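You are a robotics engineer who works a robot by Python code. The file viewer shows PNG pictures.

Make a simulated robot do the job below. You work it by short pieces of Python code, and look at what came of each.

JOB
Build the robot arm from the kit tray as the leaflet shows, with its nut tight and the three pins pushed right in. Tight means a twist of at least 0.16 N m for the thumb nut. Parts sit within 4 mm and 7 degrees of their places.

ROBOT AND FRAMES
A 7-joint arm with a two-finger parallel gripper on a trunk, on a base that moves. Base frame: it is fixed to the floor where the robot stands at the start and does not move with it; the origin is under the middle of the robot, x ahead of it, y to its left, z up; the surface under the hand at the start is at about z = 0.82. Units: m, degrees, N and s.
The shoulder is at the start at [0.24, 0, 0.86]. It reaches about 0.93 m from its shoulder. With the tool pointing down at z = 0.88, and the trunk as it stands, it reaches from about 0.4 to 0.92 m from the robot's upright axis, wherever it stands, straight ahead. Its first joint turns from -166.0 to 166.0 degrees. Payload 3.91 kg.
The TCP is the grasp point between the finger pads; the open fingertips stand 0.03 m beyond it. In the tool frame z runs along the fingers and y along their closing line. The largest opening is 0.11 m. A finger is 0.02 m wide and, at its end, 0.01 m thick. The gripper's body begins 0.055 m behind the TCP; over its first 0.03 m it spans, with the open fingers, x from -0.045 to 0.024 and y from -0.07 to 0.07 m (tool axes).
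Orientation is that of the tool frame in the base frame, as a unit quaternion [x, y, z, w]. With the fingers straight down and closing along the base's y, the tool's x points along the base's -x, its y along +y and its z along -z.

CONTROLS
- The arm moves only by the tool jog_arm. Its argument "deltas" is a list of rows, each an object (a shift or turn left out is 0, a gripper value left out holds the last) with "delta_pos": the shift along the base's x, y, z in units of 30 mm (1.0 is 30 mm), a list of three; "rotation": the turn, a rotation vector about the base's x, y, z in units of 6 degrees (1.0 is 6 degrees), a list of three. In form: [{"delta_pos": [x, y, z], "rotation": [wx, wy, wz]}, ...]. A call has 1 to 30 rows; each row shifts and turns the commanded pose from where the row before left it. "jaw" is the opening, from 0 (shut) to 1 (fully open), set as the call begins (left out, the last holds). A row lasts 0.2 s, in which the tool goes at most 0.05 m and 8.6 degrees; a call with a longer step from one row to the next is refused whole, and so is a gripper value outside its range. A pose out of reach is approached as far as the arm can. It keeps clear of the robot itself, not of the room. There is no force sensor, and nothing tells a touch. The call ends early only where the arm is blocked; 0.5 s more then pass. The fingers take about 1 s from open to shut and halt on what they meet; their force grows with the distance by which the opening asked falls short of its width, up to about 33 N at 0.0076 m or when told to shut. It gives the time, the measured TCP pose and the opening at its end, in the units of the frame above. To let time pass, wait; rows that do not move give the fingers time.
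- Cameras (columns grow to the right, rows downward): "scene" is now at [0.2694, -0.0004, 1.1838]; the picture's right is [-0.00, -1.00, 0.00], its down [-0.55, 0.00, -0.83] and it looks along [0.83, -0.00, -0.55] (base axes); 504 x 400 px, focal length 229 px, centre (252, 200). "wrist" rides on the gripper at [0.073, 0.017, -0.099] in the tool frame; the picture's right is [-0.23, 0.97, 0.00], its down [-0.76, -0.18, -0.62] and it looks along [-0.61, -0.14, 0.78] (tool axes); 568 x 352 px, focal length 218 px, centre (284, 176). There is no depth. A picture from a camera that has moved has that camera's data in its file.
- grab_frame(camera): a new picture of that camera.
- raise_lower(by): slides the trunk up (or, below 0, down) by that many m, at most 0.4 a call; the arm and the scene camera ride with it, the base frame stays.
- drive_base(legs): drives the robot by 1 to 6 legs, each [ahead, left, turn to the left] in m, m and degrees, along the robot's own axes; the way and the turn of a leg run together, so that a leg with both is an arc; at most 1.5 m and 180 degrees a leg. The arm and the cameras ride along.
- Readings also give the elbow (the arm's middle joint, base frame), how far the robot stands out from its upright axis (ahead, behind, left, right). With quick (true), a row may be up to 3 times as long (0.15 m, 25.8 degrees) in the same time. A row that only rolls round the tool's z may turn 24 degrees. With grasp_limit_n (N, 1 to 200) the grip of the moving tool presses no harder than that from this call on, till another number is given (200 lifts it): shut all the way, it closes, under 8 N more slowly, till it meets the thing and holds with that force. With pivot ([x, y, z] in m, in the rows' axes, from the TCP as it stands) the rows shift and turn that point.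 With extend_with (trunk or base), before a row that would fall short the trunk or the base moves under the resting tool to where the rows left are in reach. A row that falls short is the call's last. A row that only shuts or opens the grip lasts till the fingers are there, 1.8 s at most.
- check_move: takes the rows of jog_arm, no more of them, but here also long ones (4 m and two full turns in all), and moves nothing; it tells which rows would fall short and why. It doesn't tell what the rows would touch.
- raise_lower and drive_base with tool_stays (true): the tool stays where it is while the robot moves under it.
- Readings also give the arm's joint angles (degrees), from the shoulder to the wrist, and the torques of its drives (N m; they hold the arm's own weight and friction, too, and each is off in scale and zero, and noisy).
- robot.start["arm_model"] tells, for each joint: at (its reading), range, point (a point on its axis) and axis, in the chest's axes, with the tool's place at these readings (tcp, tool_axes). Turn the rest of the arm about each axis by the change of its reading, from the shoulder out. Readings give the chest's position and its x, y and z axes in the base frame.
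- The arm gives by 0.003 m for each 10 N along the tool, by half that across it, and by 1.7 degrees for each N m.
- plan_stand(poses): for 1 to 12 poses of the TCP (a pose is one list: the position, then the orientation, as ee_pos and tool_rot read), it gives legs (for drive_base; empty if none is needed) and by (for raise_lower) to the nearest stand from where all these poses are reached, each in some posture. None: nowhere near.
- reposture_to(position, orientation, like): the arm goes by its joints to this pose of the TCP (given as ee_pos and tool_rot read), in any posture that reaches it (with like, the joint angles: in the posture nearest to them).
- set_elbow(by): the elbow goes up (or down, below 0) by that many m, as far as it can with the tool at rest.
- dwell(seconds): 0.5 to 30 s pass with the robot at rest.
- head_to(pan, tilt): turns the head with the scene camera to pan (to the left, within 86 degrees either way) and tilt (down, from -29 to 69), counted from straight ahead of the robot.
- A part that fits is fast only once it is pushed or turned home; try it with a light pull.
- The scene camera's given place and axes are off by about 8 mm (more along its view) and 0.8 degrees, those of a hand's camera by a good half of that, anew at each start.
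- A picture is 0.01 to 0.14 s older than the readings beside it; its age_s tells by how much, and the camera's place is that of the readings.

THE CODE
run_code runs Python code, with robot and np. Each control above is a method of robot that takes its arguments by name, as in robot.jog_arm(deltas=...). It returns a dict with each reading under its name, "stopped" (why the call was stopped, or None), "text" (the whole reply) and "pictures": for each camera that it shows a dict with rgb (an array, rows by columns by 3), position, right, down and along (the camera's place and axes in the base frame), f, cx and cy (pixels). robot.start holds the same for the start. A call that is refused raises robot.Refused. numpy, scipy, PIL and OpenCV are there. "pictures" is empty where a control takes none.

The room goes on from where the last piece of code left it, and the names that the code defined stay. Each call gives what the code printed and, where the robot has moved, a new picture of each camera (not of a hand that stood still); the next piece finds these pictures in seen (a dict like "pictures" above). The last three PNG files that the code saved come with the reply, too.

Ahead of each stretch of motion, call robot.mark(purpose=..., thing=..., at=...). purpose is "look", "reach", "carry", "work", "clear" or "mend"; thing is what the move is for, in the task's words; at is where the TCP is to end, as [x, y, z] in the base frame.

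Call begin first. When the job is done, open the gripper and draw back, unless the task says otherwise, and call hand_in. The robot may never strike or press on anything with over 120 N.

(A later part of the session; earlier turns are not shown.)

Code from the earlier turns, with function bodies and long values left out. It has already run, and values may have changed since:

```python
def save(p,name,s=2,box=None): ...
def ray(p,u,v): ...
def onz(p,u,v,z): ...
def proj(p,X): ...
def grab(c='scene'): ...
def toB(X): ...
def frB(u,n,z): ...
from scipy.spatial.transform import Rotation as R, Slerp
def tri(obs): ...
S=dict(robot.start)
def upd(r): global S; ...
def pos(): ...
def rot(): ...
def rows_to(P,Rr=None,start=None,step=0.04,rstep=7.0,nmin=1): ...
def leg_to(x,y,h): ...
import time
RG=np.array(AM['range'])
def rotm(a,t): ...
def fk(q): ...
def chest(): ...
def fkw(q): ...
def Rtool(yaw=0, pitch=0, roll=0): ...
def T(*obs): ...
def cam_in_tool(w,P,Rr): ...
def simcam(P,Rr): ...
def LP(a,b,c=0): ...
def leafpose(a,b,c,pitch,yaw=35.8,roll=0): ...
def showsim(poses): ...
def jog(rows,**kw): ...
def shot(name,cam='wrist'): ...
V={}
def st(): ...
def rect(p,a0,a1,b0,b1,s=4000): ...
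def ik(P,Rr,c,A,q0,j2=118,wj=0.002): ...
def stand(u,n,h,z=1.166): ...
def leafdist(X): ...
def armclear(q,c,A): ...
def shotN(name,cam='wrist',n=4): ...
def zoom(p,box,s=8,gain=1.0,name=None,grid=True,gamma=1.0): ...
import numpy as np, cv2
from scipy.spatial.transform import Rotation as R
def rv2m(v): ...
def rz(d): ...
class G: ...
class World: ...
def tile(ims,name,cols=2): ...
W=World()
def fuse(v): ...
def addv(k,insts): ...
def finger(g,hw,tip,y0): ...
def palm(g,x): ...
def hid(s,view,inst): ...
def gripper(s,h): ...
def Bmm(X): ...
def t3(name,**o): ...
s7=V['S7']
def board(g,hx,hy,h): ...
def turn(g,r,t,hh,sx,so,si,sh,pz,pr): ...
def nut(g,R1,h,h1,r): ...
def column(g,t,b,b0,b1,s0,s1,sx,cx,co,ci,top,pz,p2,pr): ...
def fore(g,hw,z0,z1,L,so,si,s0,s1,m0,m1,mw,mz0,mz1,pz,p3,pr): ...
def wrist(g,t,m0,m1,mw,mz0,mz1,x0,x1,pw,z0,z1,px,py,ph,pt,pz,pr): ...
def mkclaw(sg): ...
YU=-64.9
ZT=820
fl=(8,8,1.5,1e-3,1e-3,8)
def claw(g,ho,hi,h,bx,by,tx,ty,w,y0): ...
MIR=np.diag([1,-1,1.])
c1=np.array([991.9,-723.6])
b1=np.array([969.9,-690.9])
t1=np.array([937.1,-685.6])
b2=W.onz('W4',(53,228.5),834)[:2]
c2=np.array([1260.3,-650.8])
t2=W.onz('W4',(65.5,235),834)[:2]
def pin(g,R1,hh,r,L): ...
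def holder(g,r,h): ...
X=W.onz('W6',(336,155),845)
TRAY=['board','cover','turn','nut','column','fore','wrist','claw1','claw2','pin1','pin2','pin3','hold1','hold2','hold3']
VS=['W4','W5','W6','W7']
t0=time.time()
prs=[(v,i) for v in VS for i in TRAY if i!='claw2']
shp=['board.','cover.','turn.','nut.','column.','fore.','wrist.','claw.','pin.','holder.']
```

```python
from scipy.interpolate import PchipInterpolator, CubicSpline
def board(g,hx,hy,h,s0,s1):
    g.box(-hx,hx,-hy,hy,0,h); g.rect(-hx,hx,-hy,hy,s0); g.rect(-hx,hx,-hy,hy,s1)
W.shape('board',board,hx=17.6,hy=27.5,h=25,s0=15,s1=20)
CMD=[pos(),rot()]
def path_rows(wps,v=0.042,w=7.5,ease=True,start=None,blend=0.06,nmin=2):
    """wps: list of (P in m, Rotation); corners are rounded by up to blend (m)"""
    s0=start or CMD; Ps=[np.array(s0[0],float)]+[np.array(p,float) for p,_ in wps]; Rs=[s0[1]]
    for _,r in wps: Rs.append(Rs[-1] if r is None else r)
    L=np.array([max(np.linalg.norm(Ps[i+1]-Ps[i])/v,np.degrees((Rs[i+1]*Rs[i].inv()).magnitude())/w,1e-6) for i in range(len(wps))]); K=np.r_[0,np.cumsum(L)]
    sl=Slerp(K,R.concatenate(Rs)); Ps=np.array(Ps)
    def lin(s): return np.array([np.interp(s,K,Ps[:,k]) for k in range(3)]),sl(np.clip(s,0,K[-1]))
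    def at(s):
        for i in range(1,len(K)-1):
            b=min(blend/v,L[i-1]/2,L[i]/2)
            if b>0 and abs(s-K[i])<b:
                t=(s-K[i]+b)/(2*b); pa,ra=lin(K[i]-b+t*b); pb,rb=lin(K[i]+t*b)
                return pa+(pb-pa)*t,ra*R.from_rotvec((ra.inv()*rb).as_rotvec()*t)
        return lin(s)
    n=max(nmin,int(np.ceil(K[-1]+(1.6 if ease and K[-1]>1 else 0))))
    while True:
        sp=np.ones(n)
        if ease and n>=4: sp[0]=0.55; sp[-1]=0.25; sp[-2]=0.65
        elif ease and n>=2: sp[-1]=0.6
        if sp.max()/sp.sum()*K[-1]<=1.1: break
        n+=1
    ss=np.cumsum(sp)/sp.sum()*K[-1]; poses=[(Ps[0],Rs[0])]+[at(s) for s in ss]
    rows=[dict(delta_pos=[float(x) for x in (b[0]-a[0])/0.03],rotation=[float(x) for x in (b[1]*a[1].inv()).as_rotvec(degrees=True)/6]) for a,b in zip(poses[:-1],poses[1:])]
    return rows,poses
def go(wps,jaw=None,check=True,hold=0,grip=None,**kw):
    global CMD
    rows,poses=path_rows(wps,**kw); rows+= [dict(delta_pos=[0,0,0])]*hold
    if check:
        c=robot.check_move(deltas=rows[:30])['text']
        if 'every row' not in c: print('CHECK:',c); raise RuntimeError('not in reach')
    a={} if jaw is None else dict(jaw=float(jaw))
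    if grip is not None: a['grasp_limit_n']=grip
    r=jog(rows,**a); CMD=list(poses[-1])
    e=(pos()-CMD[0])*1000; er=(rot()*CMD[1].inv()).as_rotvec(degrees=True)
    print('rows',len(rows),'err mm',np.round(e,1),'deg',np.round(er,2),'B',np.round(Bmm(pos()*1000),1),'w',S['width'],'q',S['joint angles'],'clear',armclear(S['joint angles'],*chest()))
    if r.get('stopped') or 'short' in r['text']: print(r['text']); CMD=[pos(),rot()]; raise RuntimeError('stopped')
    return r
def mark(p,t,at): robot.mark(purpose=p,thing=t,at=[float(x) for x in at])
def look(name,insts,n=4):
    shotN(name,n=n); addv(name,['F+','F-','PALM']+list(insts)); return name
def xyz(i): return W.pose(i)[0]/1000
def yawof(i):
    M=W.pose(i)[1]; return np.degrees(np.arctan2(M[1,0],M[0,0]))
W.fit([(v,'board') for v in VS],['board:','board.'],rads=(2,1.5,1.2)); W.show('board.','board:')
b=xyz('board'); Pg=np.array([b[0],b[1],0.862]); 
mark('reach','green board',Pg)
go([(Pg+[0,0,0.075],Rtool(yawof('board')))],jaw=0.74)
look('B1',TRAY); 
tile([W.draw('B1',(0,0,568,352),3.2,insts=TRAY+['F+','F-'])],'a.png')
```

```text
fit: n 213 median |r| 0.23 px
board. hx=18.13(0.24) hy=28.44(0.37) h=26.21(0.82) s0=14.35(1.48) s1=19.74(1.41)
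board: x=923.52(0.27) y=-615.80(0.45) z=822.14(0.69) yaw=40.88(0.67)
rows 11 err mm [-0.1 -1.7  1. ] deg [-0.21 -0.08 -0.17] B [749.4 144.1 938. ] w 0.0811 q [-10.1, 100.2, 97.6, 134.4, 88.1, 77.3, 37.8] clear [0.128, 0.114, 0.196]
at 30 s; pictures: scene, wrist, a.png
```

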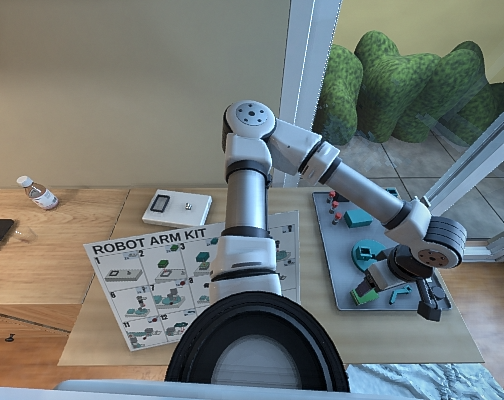

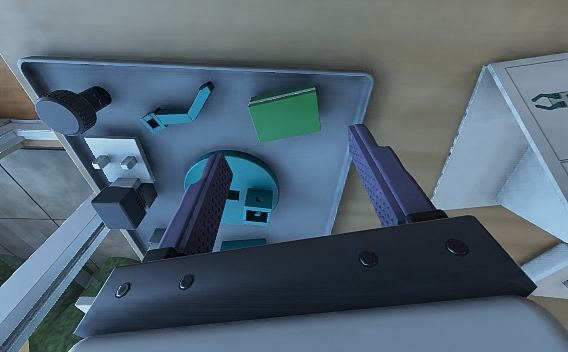

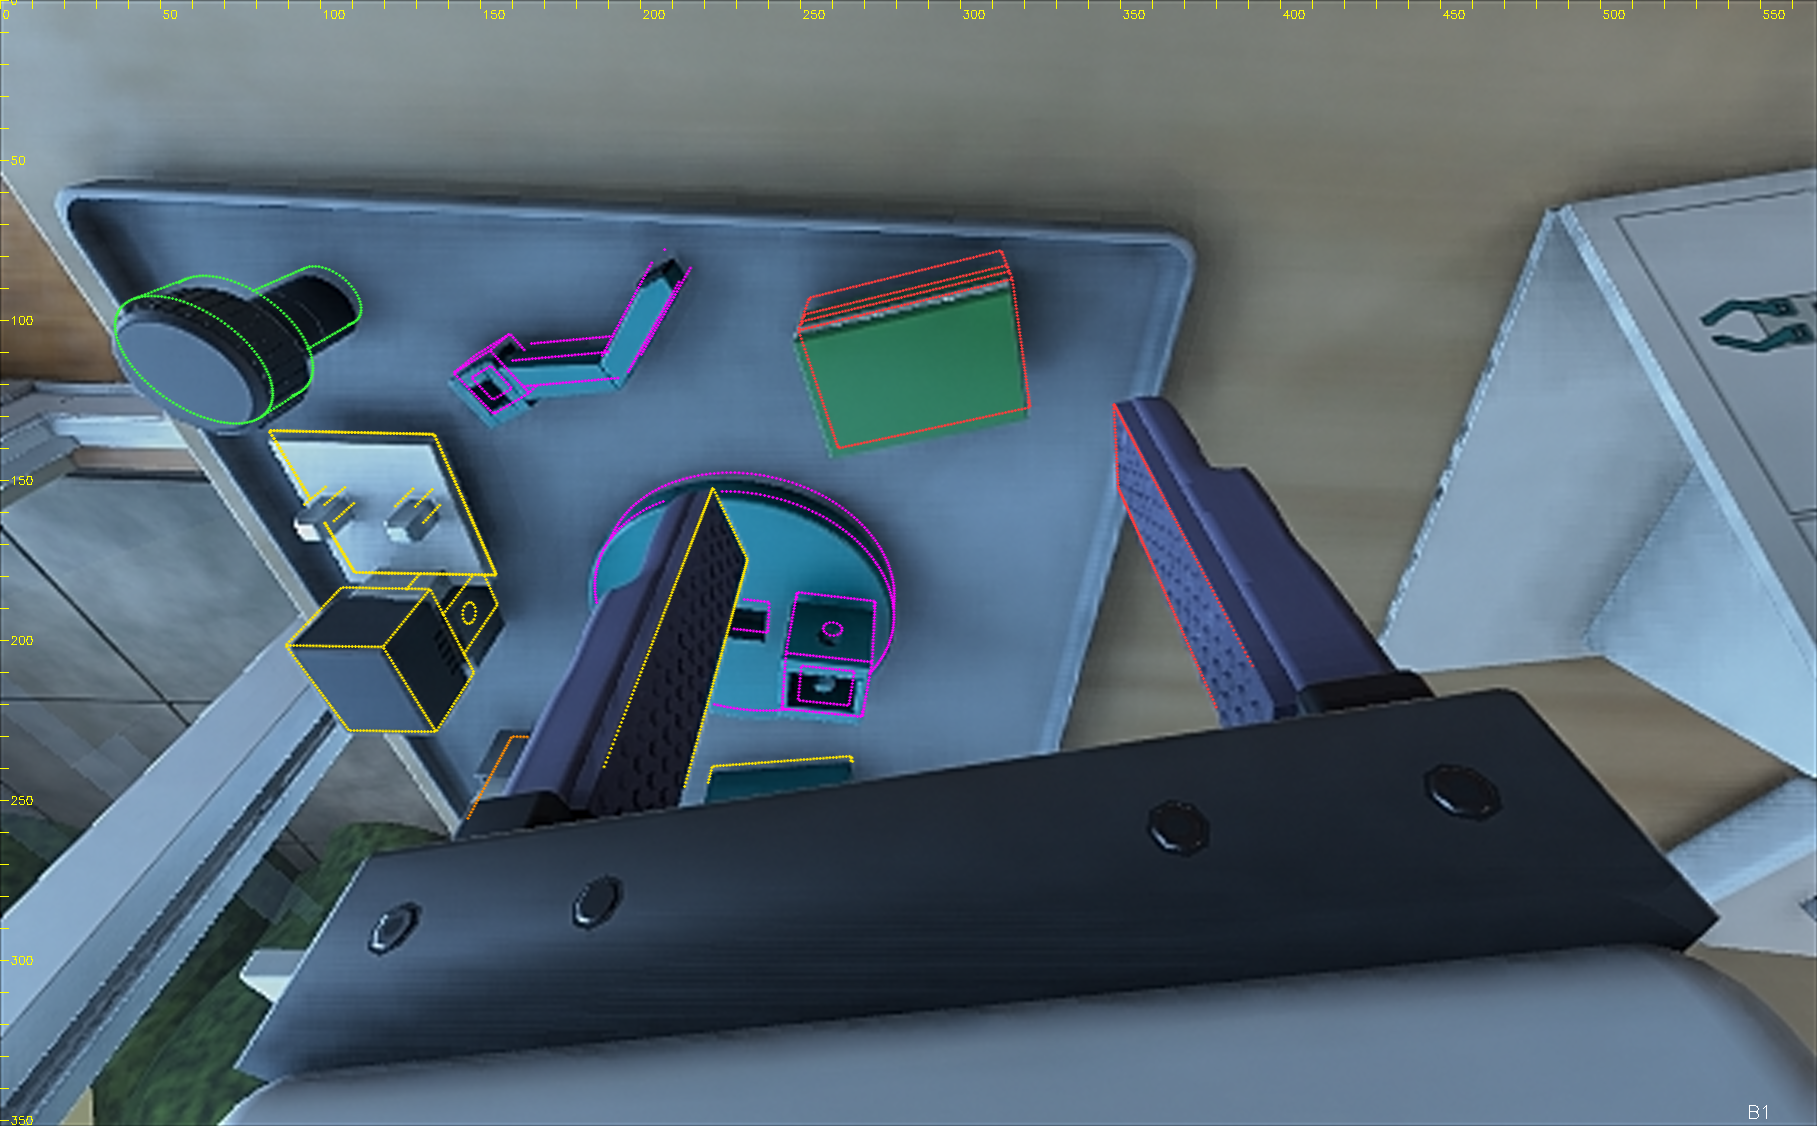

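```python
def turn(g,r,t,hh,sx,sox,soy,six,siy,sh,pz,pr):
    g.cyl((0,0,0),r,0,t,side=False); g.rect(-hh,hh,-hh,hh,t)
    g.box(sx-sox,sx+sox,-soy,soy,t,sh); g.rect(sx-six,sx+six,-siy,siy,sh)
    for y in (-soy,soy): g.circle((sx,y,pz),pr,1)
def reshape(name,fn,**d):
    old={k[len(name)+1:]:v for k,v in W.p.items() if k.startswith(name+'.')}
    for k in old: del W.p[name+'.'+k]; del W.prior[name+'.'+k]
    import inspect
    W.shape(name,fn,**{k:d.get(k,old.get(k)) for k in list(inspect.signature(fn).parameters)[1:]})
reshape('turn',turn,sox=16,soy=15,six=11.5,siy=9.3)
def fore(g,hw,z0,z1,L,sox,soy,six,siy,s0,s1,m0,m1,mw,mz0,mz1,pz,p3,pr):
    g.box(m1,L-sox,-hw,hw,z0,z1,vert=False); g.box(L-sox,L+sox,-soy,soy,s0,s1); g.rect(L-six,L+six,-siy,siy,s1)
    g.box(m0,m1,-mw,mw,mz0,mz1)
    for sg in (1,-1): g.circle((0,sg*hw,pz),pr,1); g.circle((L,sg*soy,p3),pr,1)
reshape('fore',fore,sox=15.5,soy=15.2,six=11.5,siy=9.2,s0=(0,.3))
def column(g,tx,ty,bx,by,b0,b1,s0,s1,sx,cx,co,ci,top,pz,p2,pr,hx,hy,hz):
    g.box(-tx,tx,-ty,ty,hz,b0,top=False); g.box(-bx,bx,-by,by,b0,b1)
    g.boxes.append(((-tx,-ty,b1),(tx,ty,s0),None))
    g.box(-cx,sx,-co,co,s0,s1); g.box(-hx,hx,-hy,hy,0,hz)
    for sg in (1,-1):
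        g.box(-cx,cx,sg*ci,sg*co,s1,top,bot=False); g.circle((0,sg*co,p2),pr,1); g.circle((0,sg*ci,p2),pr,1)
reshape('column',column,tx=11,ty=8.7,bx=16,by=13,hx=15,hy=13,hz=(14,3),s0=(117,3),s1=(121,3),b1=(104,5))
def wrist(g,tx,ty,m0,m1,mw,mz0,mz1,x0,x1,pw,z0,z1,px,py,ph,pt,pz,pr,n1,nw):
    g.box(-tx,tx,-ty,ty,0,mz0,top=False,bot=False); g.box(m0,m1,-mw,mw,mz0,mz1); g.box(x0,x1,-pw,pw,z0,z1)
    g.box(x0,n1,-nw,nw,z1,mz0,top=False)
    for sg in (1,-1):
        g.box(px-ph,px+ph,sg*py-ph,sg*py+ph,z1,pt); g.circle((0,sg*ty,pz),pr,1)
reshape('wrist',wrist,tx=11,ty=8.7,z0=11,z1=15,pt=(28,3),n1=24,nw=12,ph=3.3)
VS=['W4','W5','W6','W7','B1']
W.views['W4']['excl']+=[(90,245,130,280,'pin1'),(90,245,130,280,'pin2'),(90,245,130,280,'pin3')]
W.p['B1@x']=0
FING=[(k,f) for k in ('L1','L2','L3','W5','W6','W7','B1') for f in ('F+','F-')]
good=['board','cover','turn','nut','column','fore','wrist','claw1']
prs=[(v,i) for v in VS for i in good]
W.fit([('B1',i) for i in good],['B1@'],rads=(5,3.5,2),iters=3); W.show('B1@')
allfree=[i+':' for i in good]+[v+'@' for v in VS]+shp+['he@','finger.']
W.fit(prs+FING,allfree,rads=(2.5,1.5,1.2,1.2),iters=2)
W.show('he@','finger.',*shp,*[i+':' for i in good],*[v+'@' for v in VS])
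tile([W.draw('B1',(25,65,340,260),6,insts=TRAY)],'a.png')
```

```text
fit: n 1021 median |r| 0.53 px
B1@ x=-2.13(0.10) y=0.16(0.13) z=-1.67(0.16) a=-0.05(0.05) b=0.08(0.05) c=-0.10(0.03)
fit: n 6325 median |r| 0.19 px
he@ x=4.21(0.18) y=-1.29(0.12) z=7.73(0.64) a=-0.36(0.03) b=-0.30(0.05) c=0.07(0.05) f=218.50(0.05)
finger. hw=9.77(0.03) tip=31.88(0.62) y0=0.58(0.11)
board. hx=18.77(0.09) hy=28.61(0.12) h=25.29(0.57) s0=19.37(0.63) s1=19.51(0.63)
cover. hx=24.22(0.17) hy=35.20(0.20) h=32.55(0.34)
turn. r=57.56(0.11) t=12.28(0.25) hh=8.16(0.20) sx=33.32(0.18) sox=15.20(0.16) soy=15.33(0.16) six=12.02(0.31) siy=9.08(0.20) sh=42.52(0.32) pz=29.66(0.60) pr=3.88(0.34)
nut. R1=15.83(0.06) h=48.68(0.32) h1=33.01(0.37) r=8.83(0.10)
column. tx=11.42(0.47) ty=8.62(0.27) bx=14.01(0.32) by=14.42(0.18) b0=52.62(0.88) b1=109.59(3.15) s0=116.93(0.64) s1=124.31(0.60) sx=63.82(0.27) cx=17.94(0.16) co=15.11(0.07) ci=9.24(0.08) top=150.89(0.62) pz=17.17(2.00) p2=137.15(0.72) pr=3.77(0.29) hx=15.62(0.38) hy=12.11(0.23) hz=19.01(0.78)
fore. hw=8.82(0.11) z0=8.26(0.55) z1=30.81(0.45) L=114.86(0.57) sox=15.19(0.16) soy=15.49(0.19) six=11.94(0.24) siy=9.04(0.20) s0=0.05(0.28) s1=35.18(0.43) m0=-77.79(0.65) m1=-28.58(0.61) mw=19.52(0.29) mz0=0.71(0.74) mz1=42.51(0.55) pz=19.21(0.71) p3=22.81(0.62) pr=3.68(0.24)
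wrist. tx=11.13(1.18) ty=8.23(1.01) m0=-14.56(0.78) m1=26.47(0.78) mw=14.40(0.08) mz0=33.54(0.83) mz1=59.15(0.81) x0=17.55(0.79) x1=74.39(0.77) pw=24.65(0.11) z0=9.89(0.82) z1=15.70(0.81) px=50.62(0.78) py=14.10(0.14) ph=3.82(0.09) pt=29.62(0.85) pz=15.68(1.75) pr=3.78(1.58) n1=24.92(0.80) nw=11.13(0.33)
claw. ho=7.92(0.16) hi=4.19(0.19) h=13.62(0.45) bx=36.09(0.57) by=11.60(1.05) tx=66.83(1.94) ty=-2.81(1.98) w=8.47(0.17) y0=-3.60(0.52)
pin. R1=9.00(2.00) hh=14.00(2.00) r=3.50(2.00) L=36.00(3.00)
holder. r=9.00(2.00) h=20.00(2.00)
board: x=924.05(0.36) y=-616.54(0.41) z=822.93(0.65) yaw=40.05(0.18)
cover: x=1166.26(0.50) y=-561.20(0.57) z=820.35(0.60) yaw=34.02(0.35)
turn: x=1049.37(0.36) y=-625.20(0.40) z=819.80(0.55) yaw=108.22(0.31)
nut: x=995.07(0.32) y=-775.50(0.34) z=820.67(0.58)
column: x=1188.00(0.42) y=-684.74(0.43) z=820.67(0.69) yaw=205.14(0.18)
fore: x=1266.16(0.71) y=-543.97(0.80) z=821.00(0.75) yaw=-64.94(0.15)
wrist: x=1095.58(0.77) y=-727.80(0.48) z=820.18(0.87) yaw=205.61(0.14)
claw1: x=992.42(0.37) y=-723.99(0.39) z=820.69(0.62) yaw=143.79(1.64)
W4@ x=0.20(0.46) y=0.07(0.44) z=-0.08(0.45) a=-0.07(0.07) b=0.08(0.05) c=-0.05(0.05)
W5@ x=0.32(0.31) y=0.35(0.30) z=-0.11(0.34) a=0.10(0.06) b=0.01(0.05) c=-0.04(0.05)
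W6@ x=-0.20(0.31) y=-0.22(0.30) z=0.70(0.31) a=0.03(0.06) b=-0.01(0.06) c=0.03(0.05)
W7@ x=0.39(0.36) y=0.04(0.32) z=0.03(0.33) a=0.10(0.06) b=0.03(0.06) c=0.00(0.05)
B1@ x=-0.71(0.34) y=-0.22(0.35) z=-1.13(0.33) a=-0.03(0.07) b=0.08(0.07) c=0.00(0.06)
at 30 s; pictures: a.png
```

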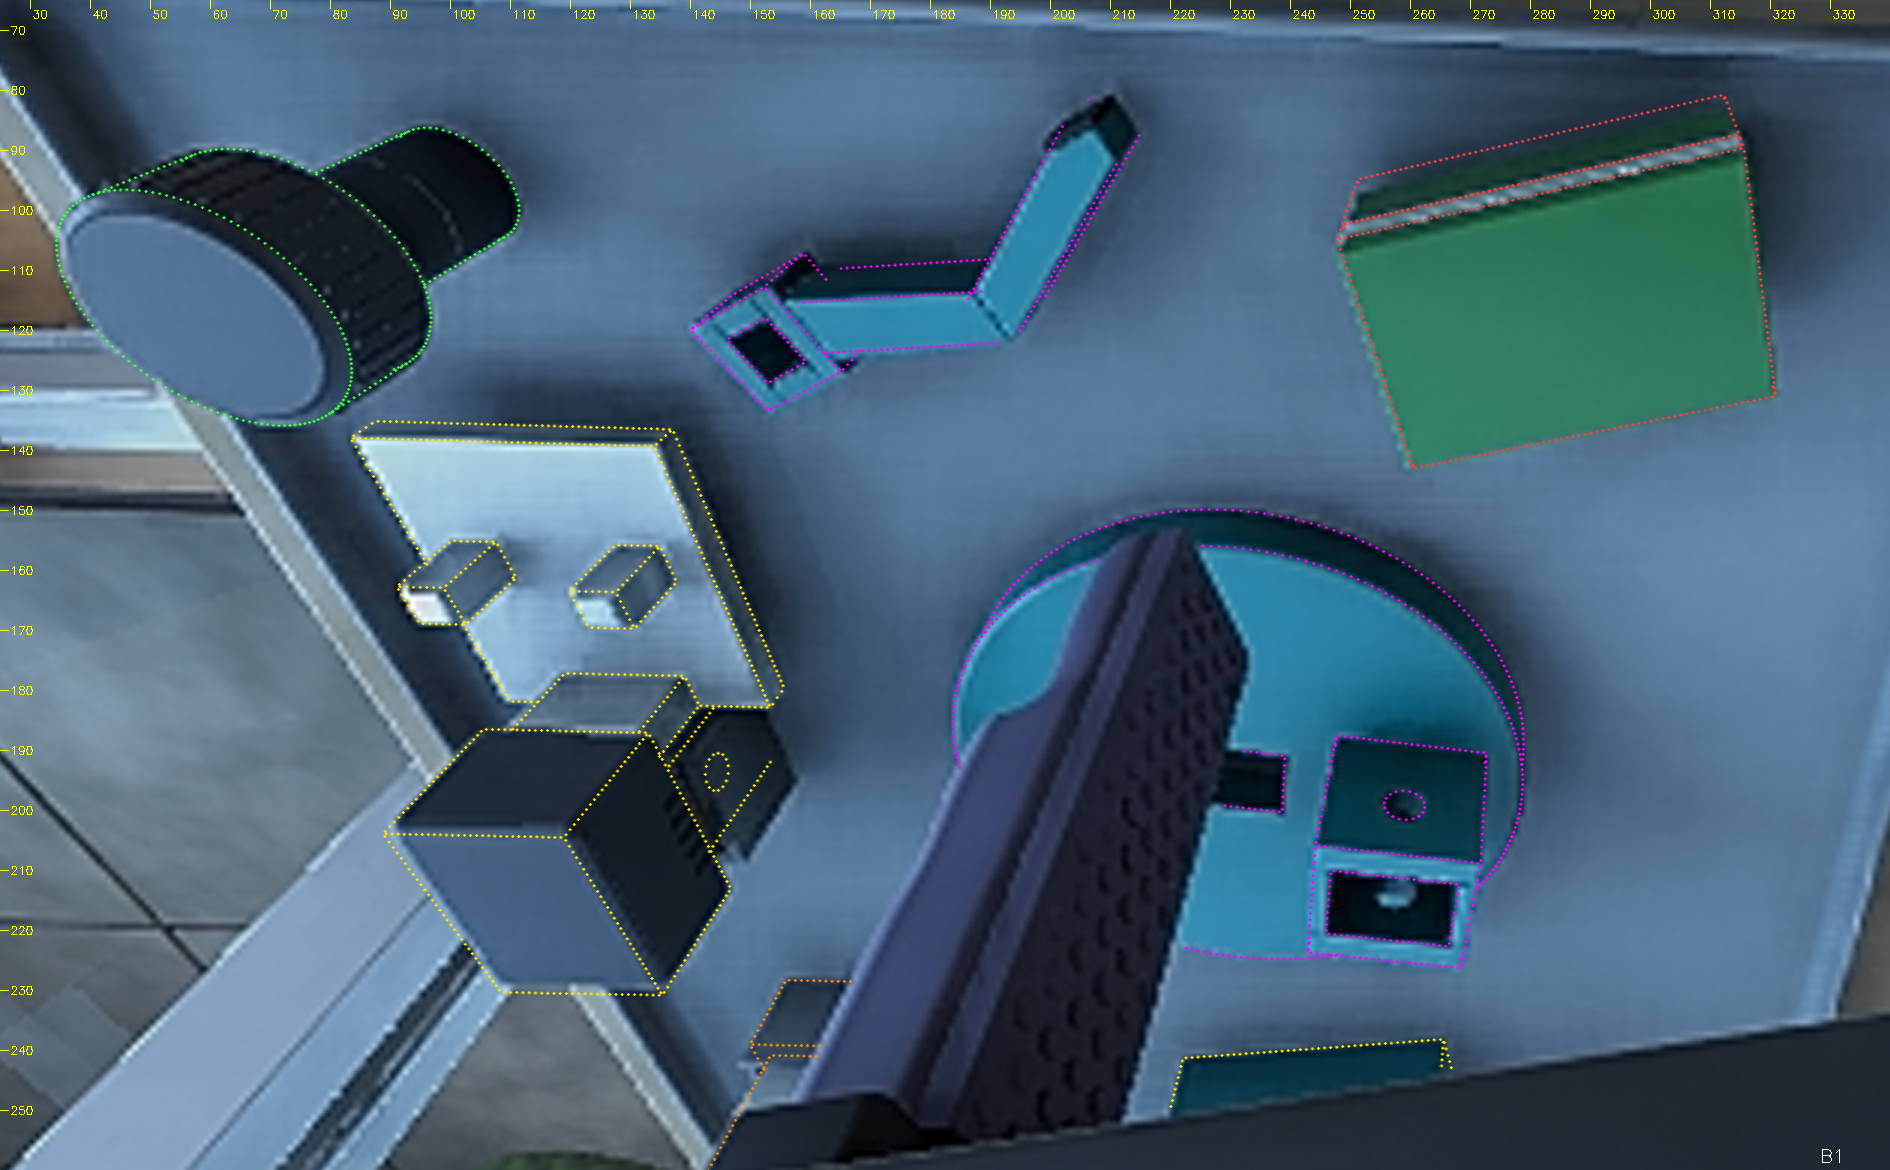

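```python
def board(g,hx,hy,h,s0,s1,e):
    g.box(-hx,hx,-hy,hy,0,h); g.box(-hx-e,hx+e,-hy-e,hy+e,s0,s1,vert=False)
reshape('board',board,hx=(17.5,1),hy=(28.3,1),h=26,s0=15,s1=19,e=(.5,.5))
pp=[('B1',(249,106.8)),('B1',(315.3,91.5)),('B1',(321,131)),('B1',(259.8,143.2))]
cs=np.array([W.onz(v,uv,847) for v,uv in pp]); print(cs,cs.mean(0))
W.place('board','board',(*cs.mean(0)[:2],820.5),40,sig=(3,3,.5,1e-3,1e-3,3))
W.fit([(v,'board') for v in VS],['board:','board.'],rads=(1.2,1,1)); W.show('board.','board:')
tile([W.draw(v,insts=['board'],size=600) for v in ('W5','W6','B1')],'a.png',3)
b=xyz('board'); Pg=np.array([b[0],b[1],0.8655])
mark('reach','green board',Pg)
r=upd(robot.set_elbow(by=0.10)); st(); print(armclear(S['joint angles'],*chest()),(pos()-CMD[0])*1000)
```

```text
[[ 929.6713 -649.0394  847.    ]
 [ 892.8899 -605.8548  847.    ]
 [ 920.4047 -582.0517  847.    ]
 [ 957.9377 -626.704   847.    ]] [ 925.2259 -615.9125  847.    ]
fit: n 419 median |r| 0.17 px
board. hx=17.85(0.09) hy=28.69(0.10) h=26.49(0.47) s0=15.52(0.60) s1=21.37(0.58) e=0.29(0.14)
board: x=924.91(0.15) y=-615.80(0.11) z=821.29(0.37) yaw=40.17(0.18)
pos [ 0.9232 -0.6177  0.938 ] B [0.7495 0.1438 0.938 ] q [-6.6, 115.8, 105.5, 134.4, 80.8, 61.5, 39.3] w 0.0811 elbow [0.943, -0.2961, 1.3084] tq [-0.04, 11.29, -7.31, -0.43, 0.05, 0.22, 0.15] t 31.1
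[0.189, 0.164, 0.196] [-0.3154 -1.9005  1.    ]
at 31 s; pictures: scene, wrist, a.png
```

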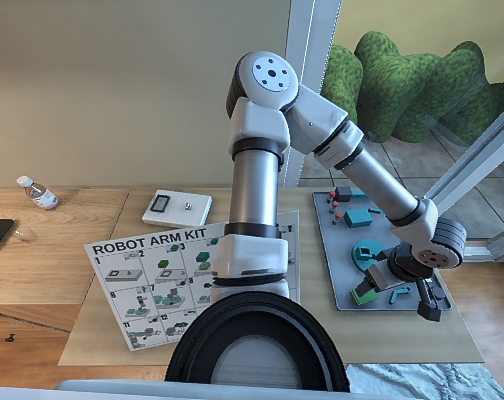

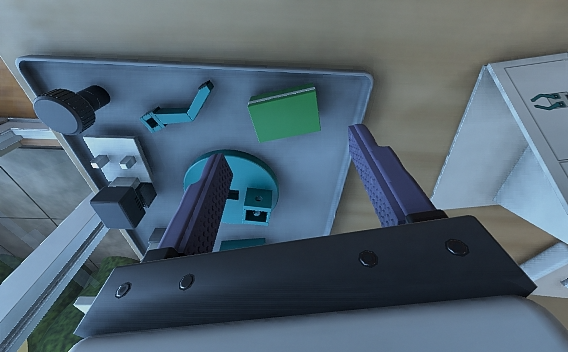

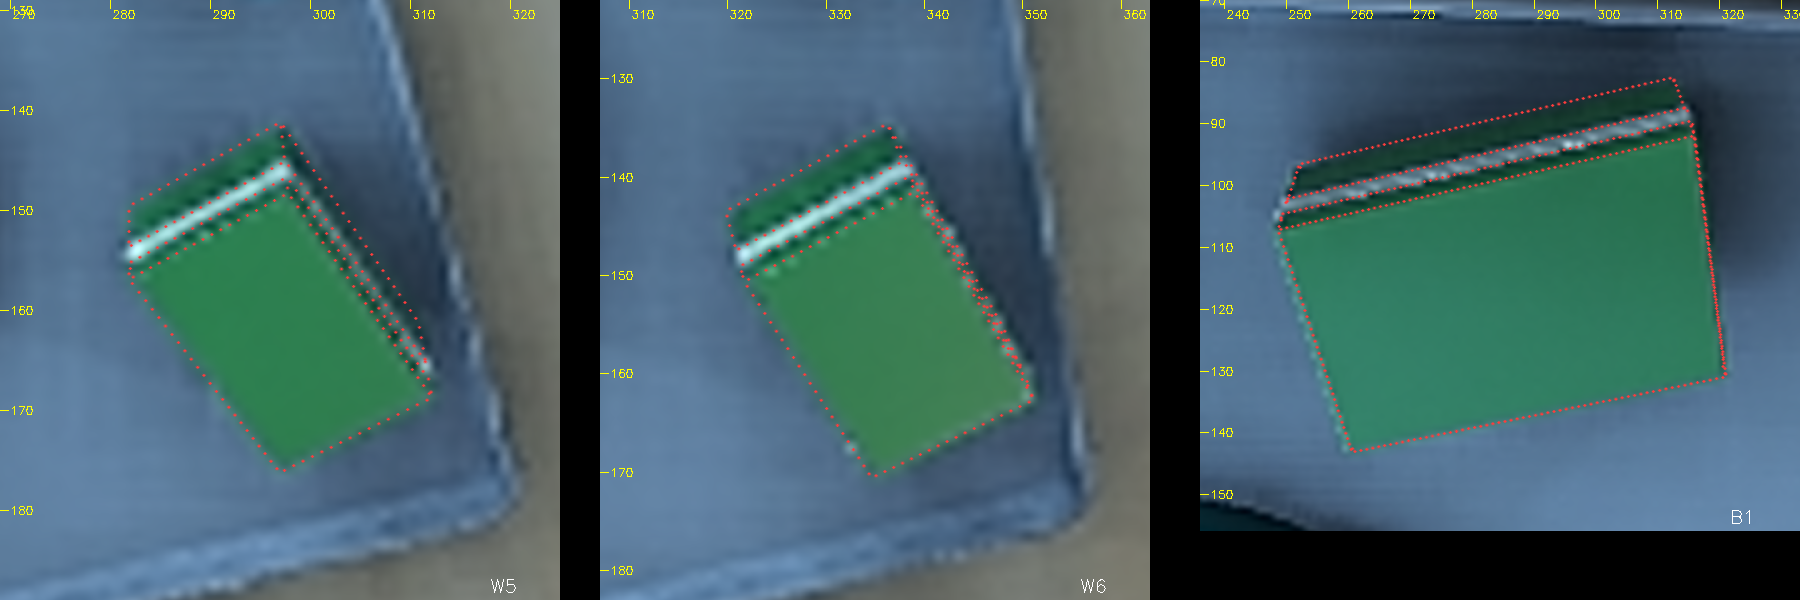

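```python
def sync(view):
    global CMD
    t,M=W.tool(view); d=t/1000-CMD[0]; dr=(R.from_matrix(M)*CMD[1].inv()).as_rotvec(degrees=True)
    print('sync',np.round(d*1000,2),np.round(dr,2)); CMD=[t/1000,R.from_matrix(M)]
def grip(jaw,limit=None):
    a={} if limit is None else dict(grasp_limit_n=limit)
    r=upd(robot.jog_arm(deltas=[dict(delta_pos=[0,0,0])],jaw=float(jaw),**a)); print('width',S['width'],'t',S['clock']); return r
sync('B1')
go([(Pg,Rtool(yawof('board')))],v=0.03)
look('B2',TRAY)
grip(0)
look('B3',TRAY)
W.fit([('B2',i) for i in good],['B2@'],rads=(3,2,1.2)); W.show('B2@')
W.fit([('B3',i) for i in good if i!='board'],['B3@'],rads=(3,2,1.2)); W.show('B3@'); print(W.tool('B2')[0]-CMD[0]*1000,W.tool('B3')[0]-CMD[0]*1000)
tile([W.draw('B3',(0,50,568,300),3.3,insts=TRAY+['F+','F-'])],'a.png')
```

```text
sync [-0.62 -1.68  0.61] [-0.25  0.07 -0.13]
rows 5 err mm [-0.6  0.3 -1.1] deg [ 0.51 -0.06  0.17] B [748.  145.8 864.4] w 0.0811 q [-4.5, 103.6, 112.9, 132.2, 95.1, 64.6, 35.5] clear [0.136, 0.095, 0.179]
width 0.0574 t 33.8
fit: n 1045 median |r| 0.28 px
B2@ x=0.38(0.07) y=0.64(0.06) z=-0.68(0.11) a=-0.27(0.04) b=0.14(0.04) c=-0.03(0.02)
fit: n 761 median |r| 0.30 px
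B3@ x=-0.64(0.13) y=0.80(0.10) z=-0.27(0.17) a=-0.10(0.05) b=-0.01(0.05) c=-0.03(0.04)
[ 0.2763  1.2054 -1.3649] [-0.662   1.3995 -0.7126]
at 34 s; pictures: scene, wrist, a.png
```

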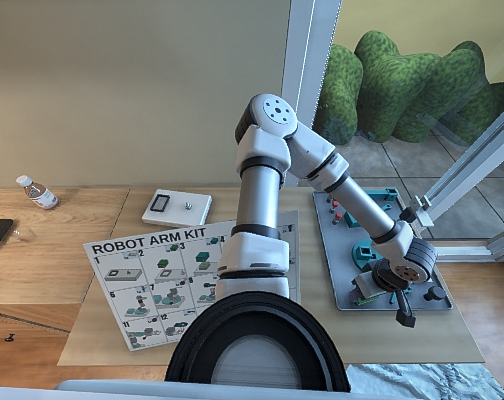

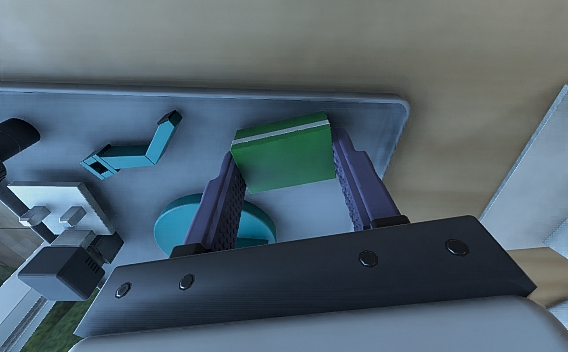

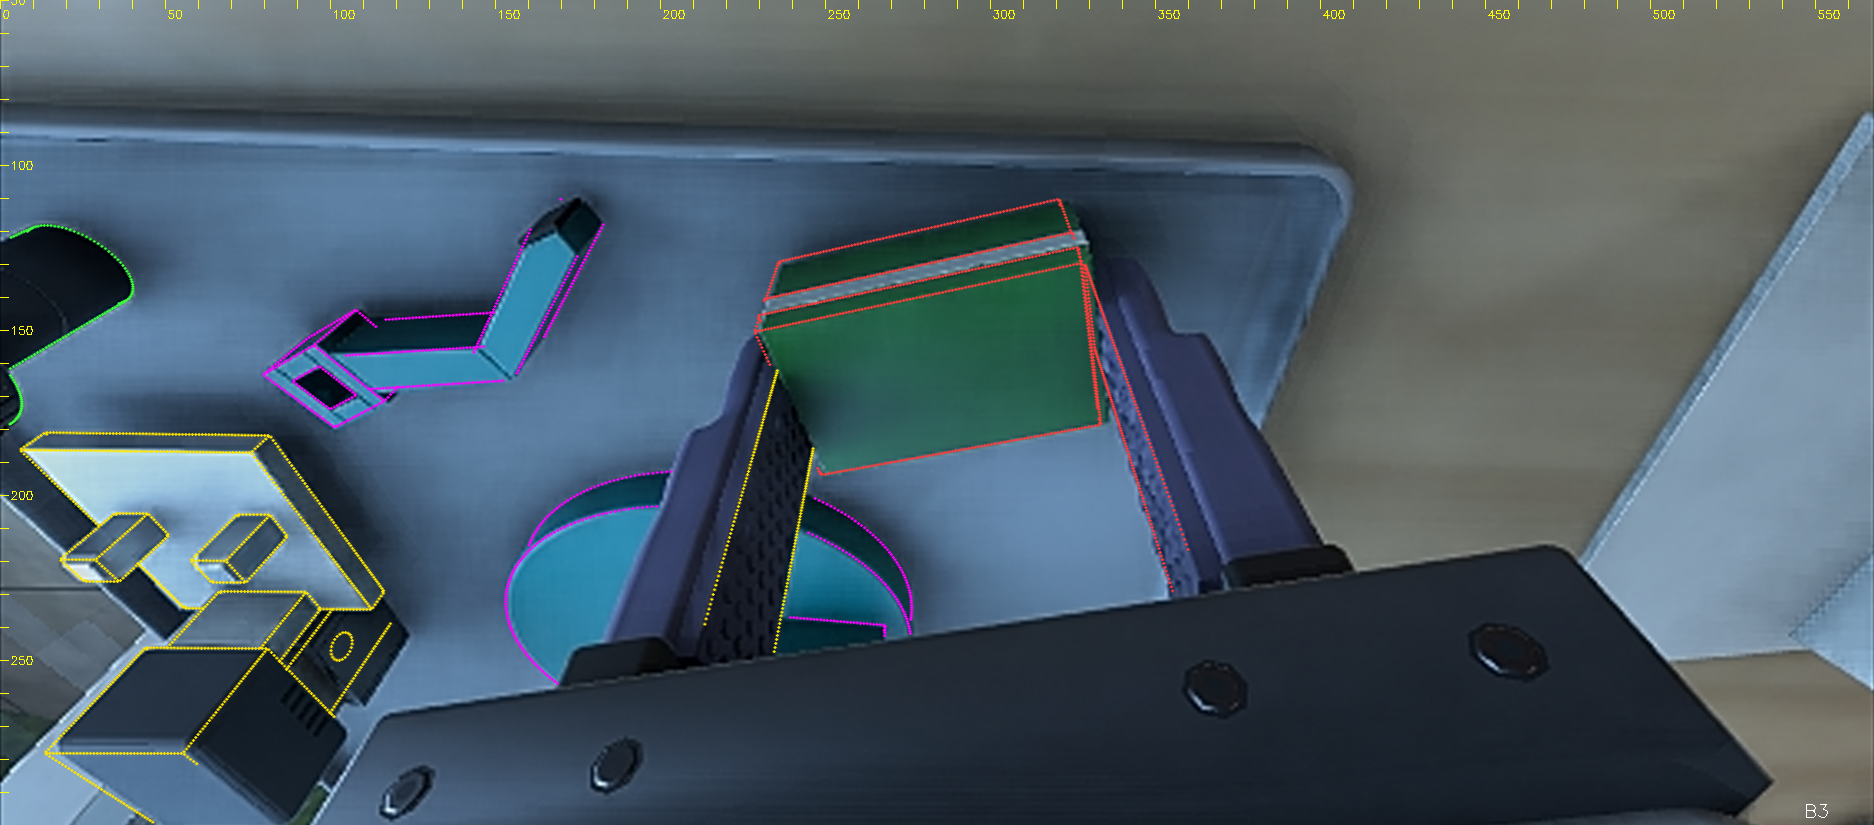

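```python
VS=['W4','W5','W6','W7','B1','B2']
FING=[(k,f) for k in ('L1','L3','W5','W7','B1','B2') for f in ('F+','F-')]
allfree=[i+':' for i in good]+[v+'@' for v in VS]+shp+['he@','finger.']
W.fit([(v,i) for v in VS for i in good]+FING,allfree,rads=(1.5,1.2),iters=2)
W.show('he@','finger.','board.','board:',*[v+'@' for v in VS])
def attach(inst,view,name=None,sig=(1.5,1.5,1.5,1.5,1.5,1.5)):
    t,M=W.tool(view); o,Q=W.pose(inst,view); name=name or inst+'H'
    W.place(name,W.inst[inst]['shape'],M.T@(o-t),0,parent='tool',R0=M.T@Q,sig=sig); return name
attach('board','B3'); TRAY.remove('board'); W.views['B3']['insts']=['F+','F-','PALM','boardH']+TRAY
W.fit([('B3','boardH')],['boardH:'],rads=(3,2,1.2)); W.show('boardH:')
B=lambda u,n,z: frB(u/1000,n/1000,z/1000)
wps=[(B(748,150,960),Rtool(45)),(B(700,400,1070),Rtool(75)),(B(420,430,1070),Rtool(105)),(B(250,435,1000),Rtool(105))]
rows,poses=path_rows(wps); print(len(rows),robot.check_move(deltas=rows[:30])['text'])
```

```text
fit: n 7261 median |r| 0.19 px
he@ x=3.98(0.15) y=-1.31(0.11) z=8.54(0.54) a=-0.36(0.03) b=-0.23(0.05) c=0.06(0.05) f=218.51(0.05)
finger. hw=9.82(0.02) tip=32.68(0.53) y0=0.52(0.08)
board. hx=17.85(0.07) hy=28.92(0.09) h=25.11(0.25) s0=13.77(0.35) s1=19.36(0.34) e=0.23(0.13)
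board: x=924.97(0.30) y=-615.93(0.33) z=821.67(0.39) yaw=40.27(0.11)
W4@ x=0.21(0.45) y=0.08(0.43) z=-0.01(0.45) a=-0.02(0.07) b=0.07(0.05) c=-0.07(0.05)
W5@ x=0.31(0.30) y=0.36(0.29) z=-0.13(0.34) a=0.11(0.06) b=0.00(0.05) c=-0.06(0.05)
W6@ x=-0.28(0.31) y=-0.21(0.29) z=0.71(0.31) a=0.05(0.06) b=-0.02(0.06) c=-0.00(0.05)
W7@ x=0.47(0.35) y=0.03(0.31) z=0.12(0.32) a=0.10(0.06) b=0.04(0.06) c=-0.01(0.05)
B1@ x=-0.85(0.28) y=-0.47(0.29) z=-1.00(0.30) a=-0.01(0.06) b=0.03(0.07) c=0.02(0.05)
B2@ x=0.14(0.29) y=0.22(0.29) z=-0.49(0.30) a=-0.20(0.06) b=0.11(0.07) c=0.07(0.05)
fit: n 258 median |r| 0.12 px
boardH: x=0.39(0.17) y=-0.32(0.20) z=43.16(0.22) rx=0.06(0.50) ry=-0.19(0.22) yaw=-0.11(0.28)
22 every row is in reach
at 34 s; pictures: scene, wrist
```

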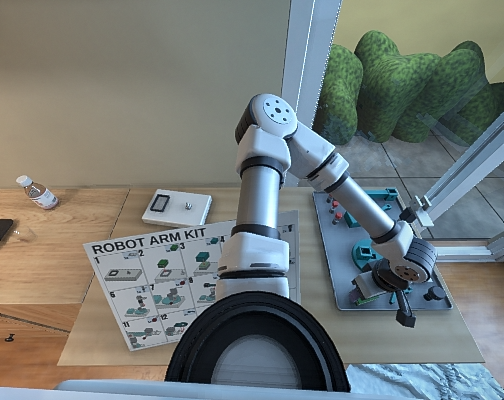

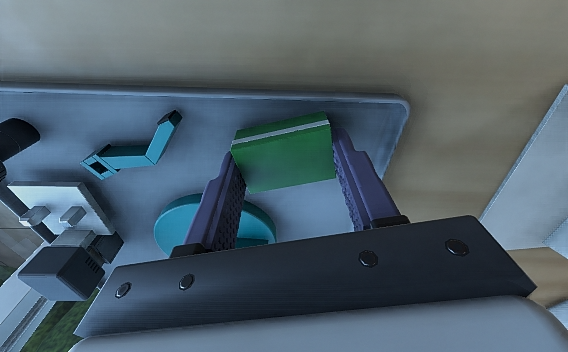

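```python
def jac(q):
    p,Rm,pts,ax=fk(q); return p,Rm,np.vstack([np.cross(ax,p-pts).T,ax.T])
def simq(q0,poses,wts=np.ones(7),sub=3):
    c,A=chest(); q=np.array(q0,float); out=[]
    p0_,R0_,_=jac(q); off=(c+A@p0_)-poses[0][0]
    for (Pa,Ra),(Pb,Rb) in zip(poses[:-1],poses[1:]):
        for s in np.arange(1,sub+1)/sub:
            P=A.T@(Pa+(Pb-Pa)*s+off-c); Rr=A.T@(Ra*R.from_rotvec((Ra.inv()*Rb).as_rotvec()*s)).as_matrix()
            for it in range(2):
                p,Rm,J=jac(q); e=np.r_[P-p,R.from_matrix(Rr@Rm.T).as_rotvec()]
                w=wts.copy()
                for k in range(3):
                    Jw=J*w; dq=np.degrees(w*(Jw.T@np.linalg.solve(Jw@Jw.T+1e-7*np.eye(6),e)))
                    bad=((q+dq>RG[:,1])&(dq>0))|((q+dq<RG[:,0])&(dq<0))
                    if not (bad&(w>1e-3)).any(): break
                    w[bad]=1e-4
                q=q+dq
        out.append(q.copy())
    return np.array(out)
def tp(k): t,M=W.tool(k); return (t/1000,R.from_matrix(M))
for q0,a,b_,q1 in (([11.5,113.7,94.7,80.3,66,89.8,1.3],'W7','B1',V['B1']['q']),([-6.6,115.8,105.5,134.4,80.8,61.5,39.3],'B1','B2',V['B2']['q'])):
    _,ps=path_rows([tp(b_)],start=tp(a)); print(np.round(simq(q0,ps)[-1],1),q1)
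def preview(wps,every=2,**kw):
    rows,poses=path_rows(wps,**kw); Q=simq(S['joint angles'],poses)
    for i in list(range(0,len(Q)-1,every))+[len(Q)-1]: print(i,np.round(Bmm(poses[i+1][0]*1000)),np.round(Q[i]),armclear(Q[i],*chest()))
    print(robot.check_move(deltas=rows[:30])['text'])
preview(wps)
```

```text
[ -9.6 103.3  98.9 134.5  86.6  74.2  37.9] [-10.1, 100.2, 97.6, 134.4, 88.1, 77.3, 37.8]
[ -1.7 109.2 116.9 132.1  92.8  57.8  35.1] [-4.5, 103.6, 112.9, 132.2, 95.1, 64.6, 35.5]
0 [748. 147. 888.] [ -6. 105. 109. 133.  92.  65.  36.] [0.145, 0.109, 0.182]
2 [745. 165. 959.] [-12. 111.  99. 133.  80.  69.  38.] [0.17, 0.154, 0.191]
4 [732. 233. 996.] [-20. 113.  95. 127.  74.  73.  44.] [0.178, 0.17, 0.175]
6 [ 718.  307. 1029.] [-25. 114.  93. 117.  70.  77.  49.] [0.182, 0.193, 0.173]
8 [ 699.  376. 1059.] [-27. 115.  93. 107.  67.  81.  53.] [0.185, 0.224, 0.198]
10 [ 640.  406. 1070.] [-35. 116.  92. 106.  66.  82.  52.] [0.19, 0.239, 0.19]
12 [ 559.  415. 1070.] [-47. 116.  91. 109.  65.  81.  52.] [0.199, 0.239, 0.179]
14 [ 477.  424. 1070.] [-58. 116.  90. 110.  65.  81.  53.] [0.208, 0.234, 0.197]
16 [ 398.  430. 1059.] [-66. 114.  92. 108.  67.  81.  58.] [0.213, 0.221, 0.213]
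18 [ 322.  433. 1030.] [-73. 111.  95. 106.  71.  80.  66.] [0.209, 0.196, 0.223]
20 [ 259.  435. 1004.] [-76. 108.  98. 102.  73.  79.  74.] [0.202, 0.174, 0.234]
21 [ 250.  435. 1000.] [-77. 108.  98. 101.  74.  79.  76.] [0.2, 0.171, 0.235]
every row is in reach
at 34 s; pictures: scene, wrist
```

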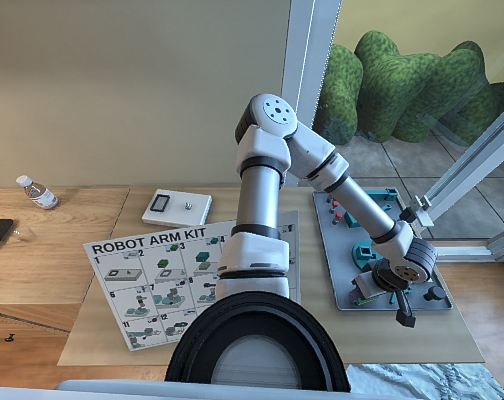

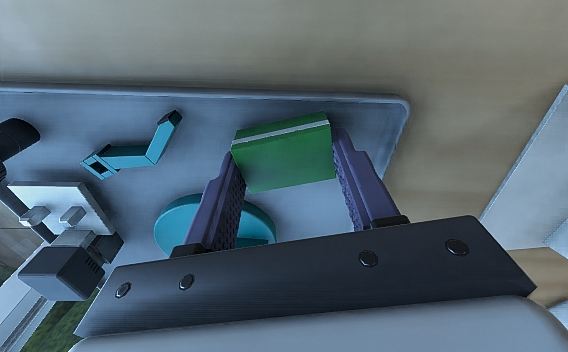

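```python
mark('carry','green board',B(141,445,885))
go(wps)
look('P1',['boardH'])
tile([W.draw('P1',(0,0,568,300),3.3,over=False)],'a.png')
```

```text
rows 22 err mm [ 0.7  0.7 -2.4] deg [0.21 0.27 0.11] B [249.7 435.9 997.6] w 0.0574 q [-77.1, 100.5, 92.4, 101.2, 80.6, 85.9, 73.5] clear [0.168, 0.143, 0.234]
at 39 s; pictures: scene, wrist, a.png
```

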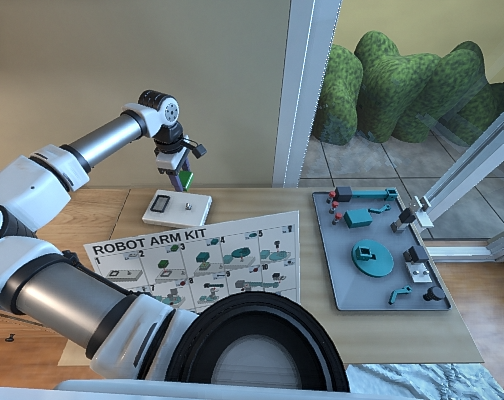

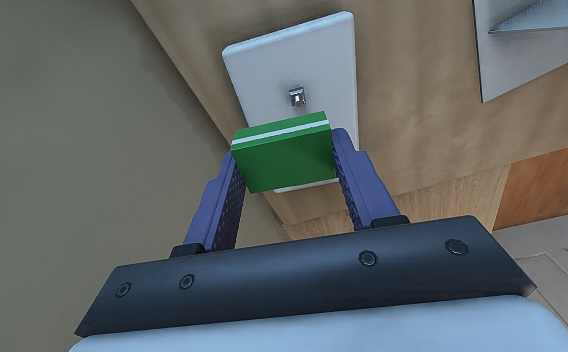

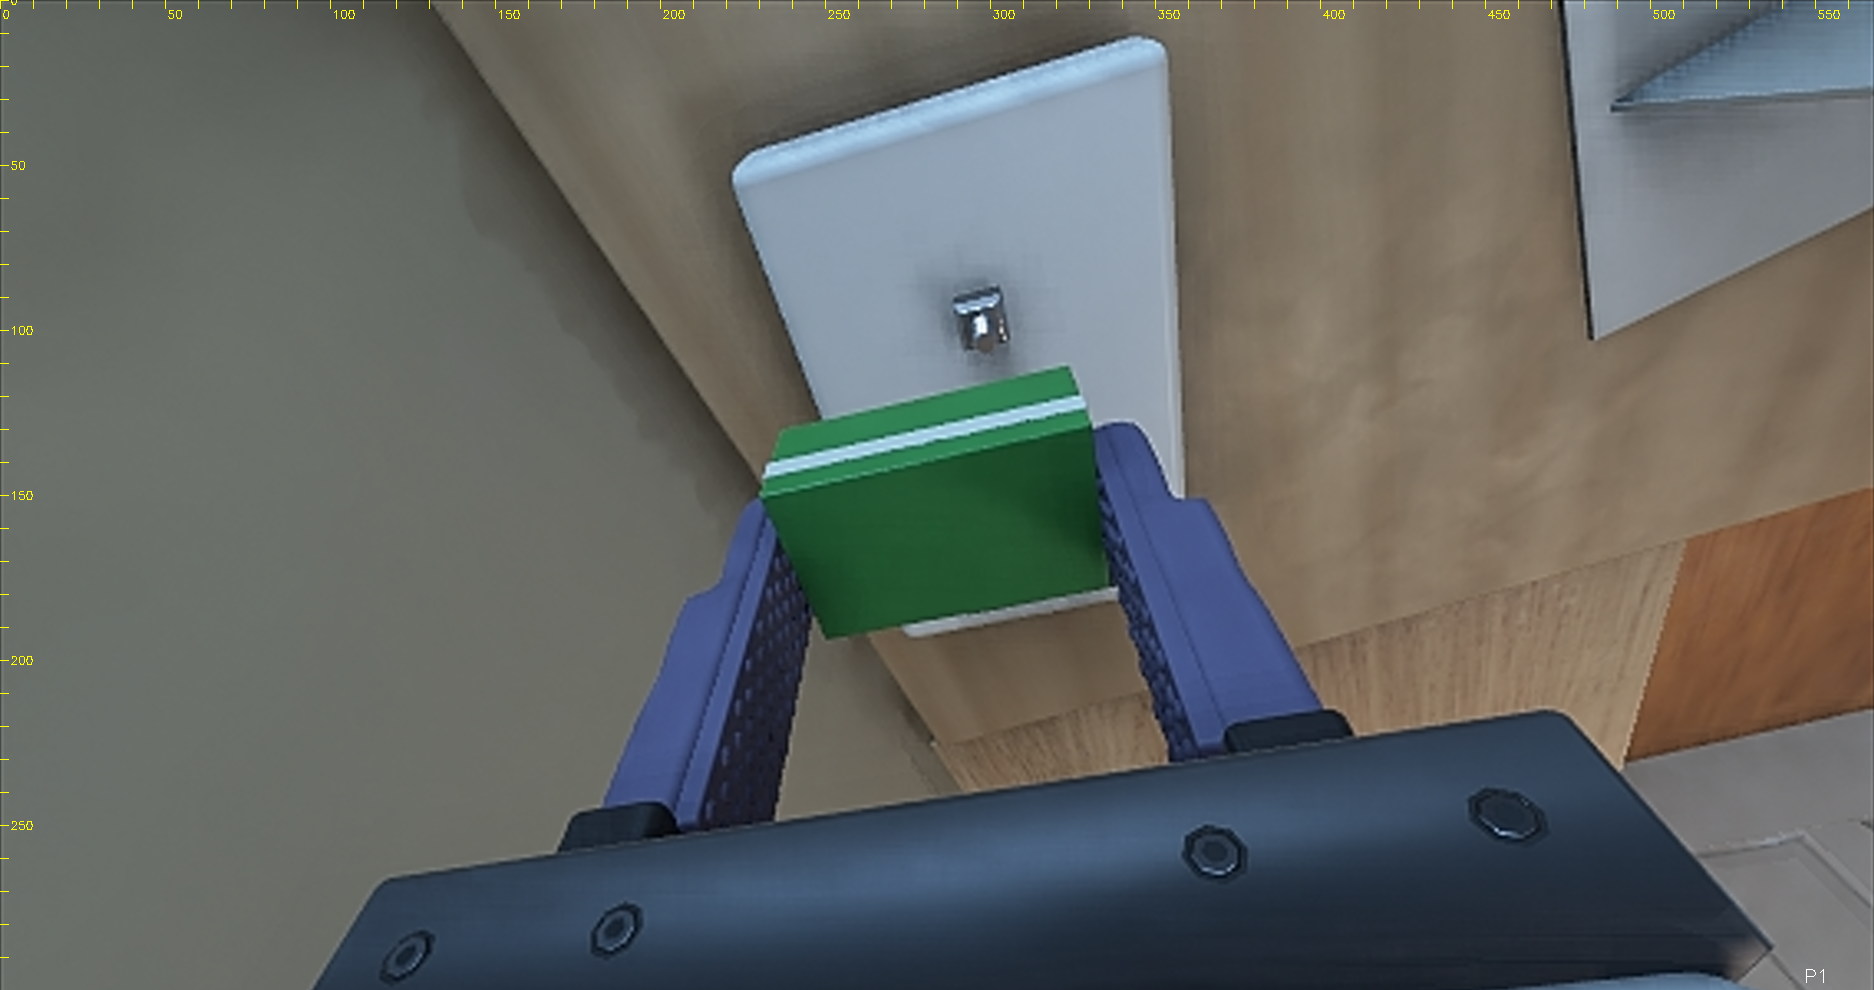

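```python
for nm,uv in dict(rb=(222,55),rf=(353,17),peg=(297,95),lb=(274,193),foot=(482,103),gus=(488,32),wall=(131,0),wall2=(290,240)).items(): print(nm,np.round(Bmm(W.onz('P1',uv,845 if nm in('rb','rf','peg','lb') else 817)),1))
mark('carry','green board',B(141,445,885))
go([(B(138,452,965),Rtool(105))])
look('P2',['boardH'])
tile([W.draw('P2',(150,0,430,230),6,over=False)],'a.png')
```

```text
rb [307.4 477.8 845. ]
rf [286.5 352.2 845. ]
peg [241.4 423.8 845. ]
lb [116.8 509.5 845. ]
foot [129.  213.4 817. ]
gus [213.3 217.8 817. ]
wall [379.9 539.9 817. ]
wall2 [-43.7 547.6 817. ]
rows 5 err mm [ 1.4  0.3 -1.4] deg [0.28 0.36 0.11] B [138.3 453.4 963.6] w 0.0574 q [-78.3, 96.5, 96.1, 85.3, 83.4, 84.7, 90.6] clear [0.15, 0.116, 0.271]
at 40 s; pictures: scene, wrist, a.png
```

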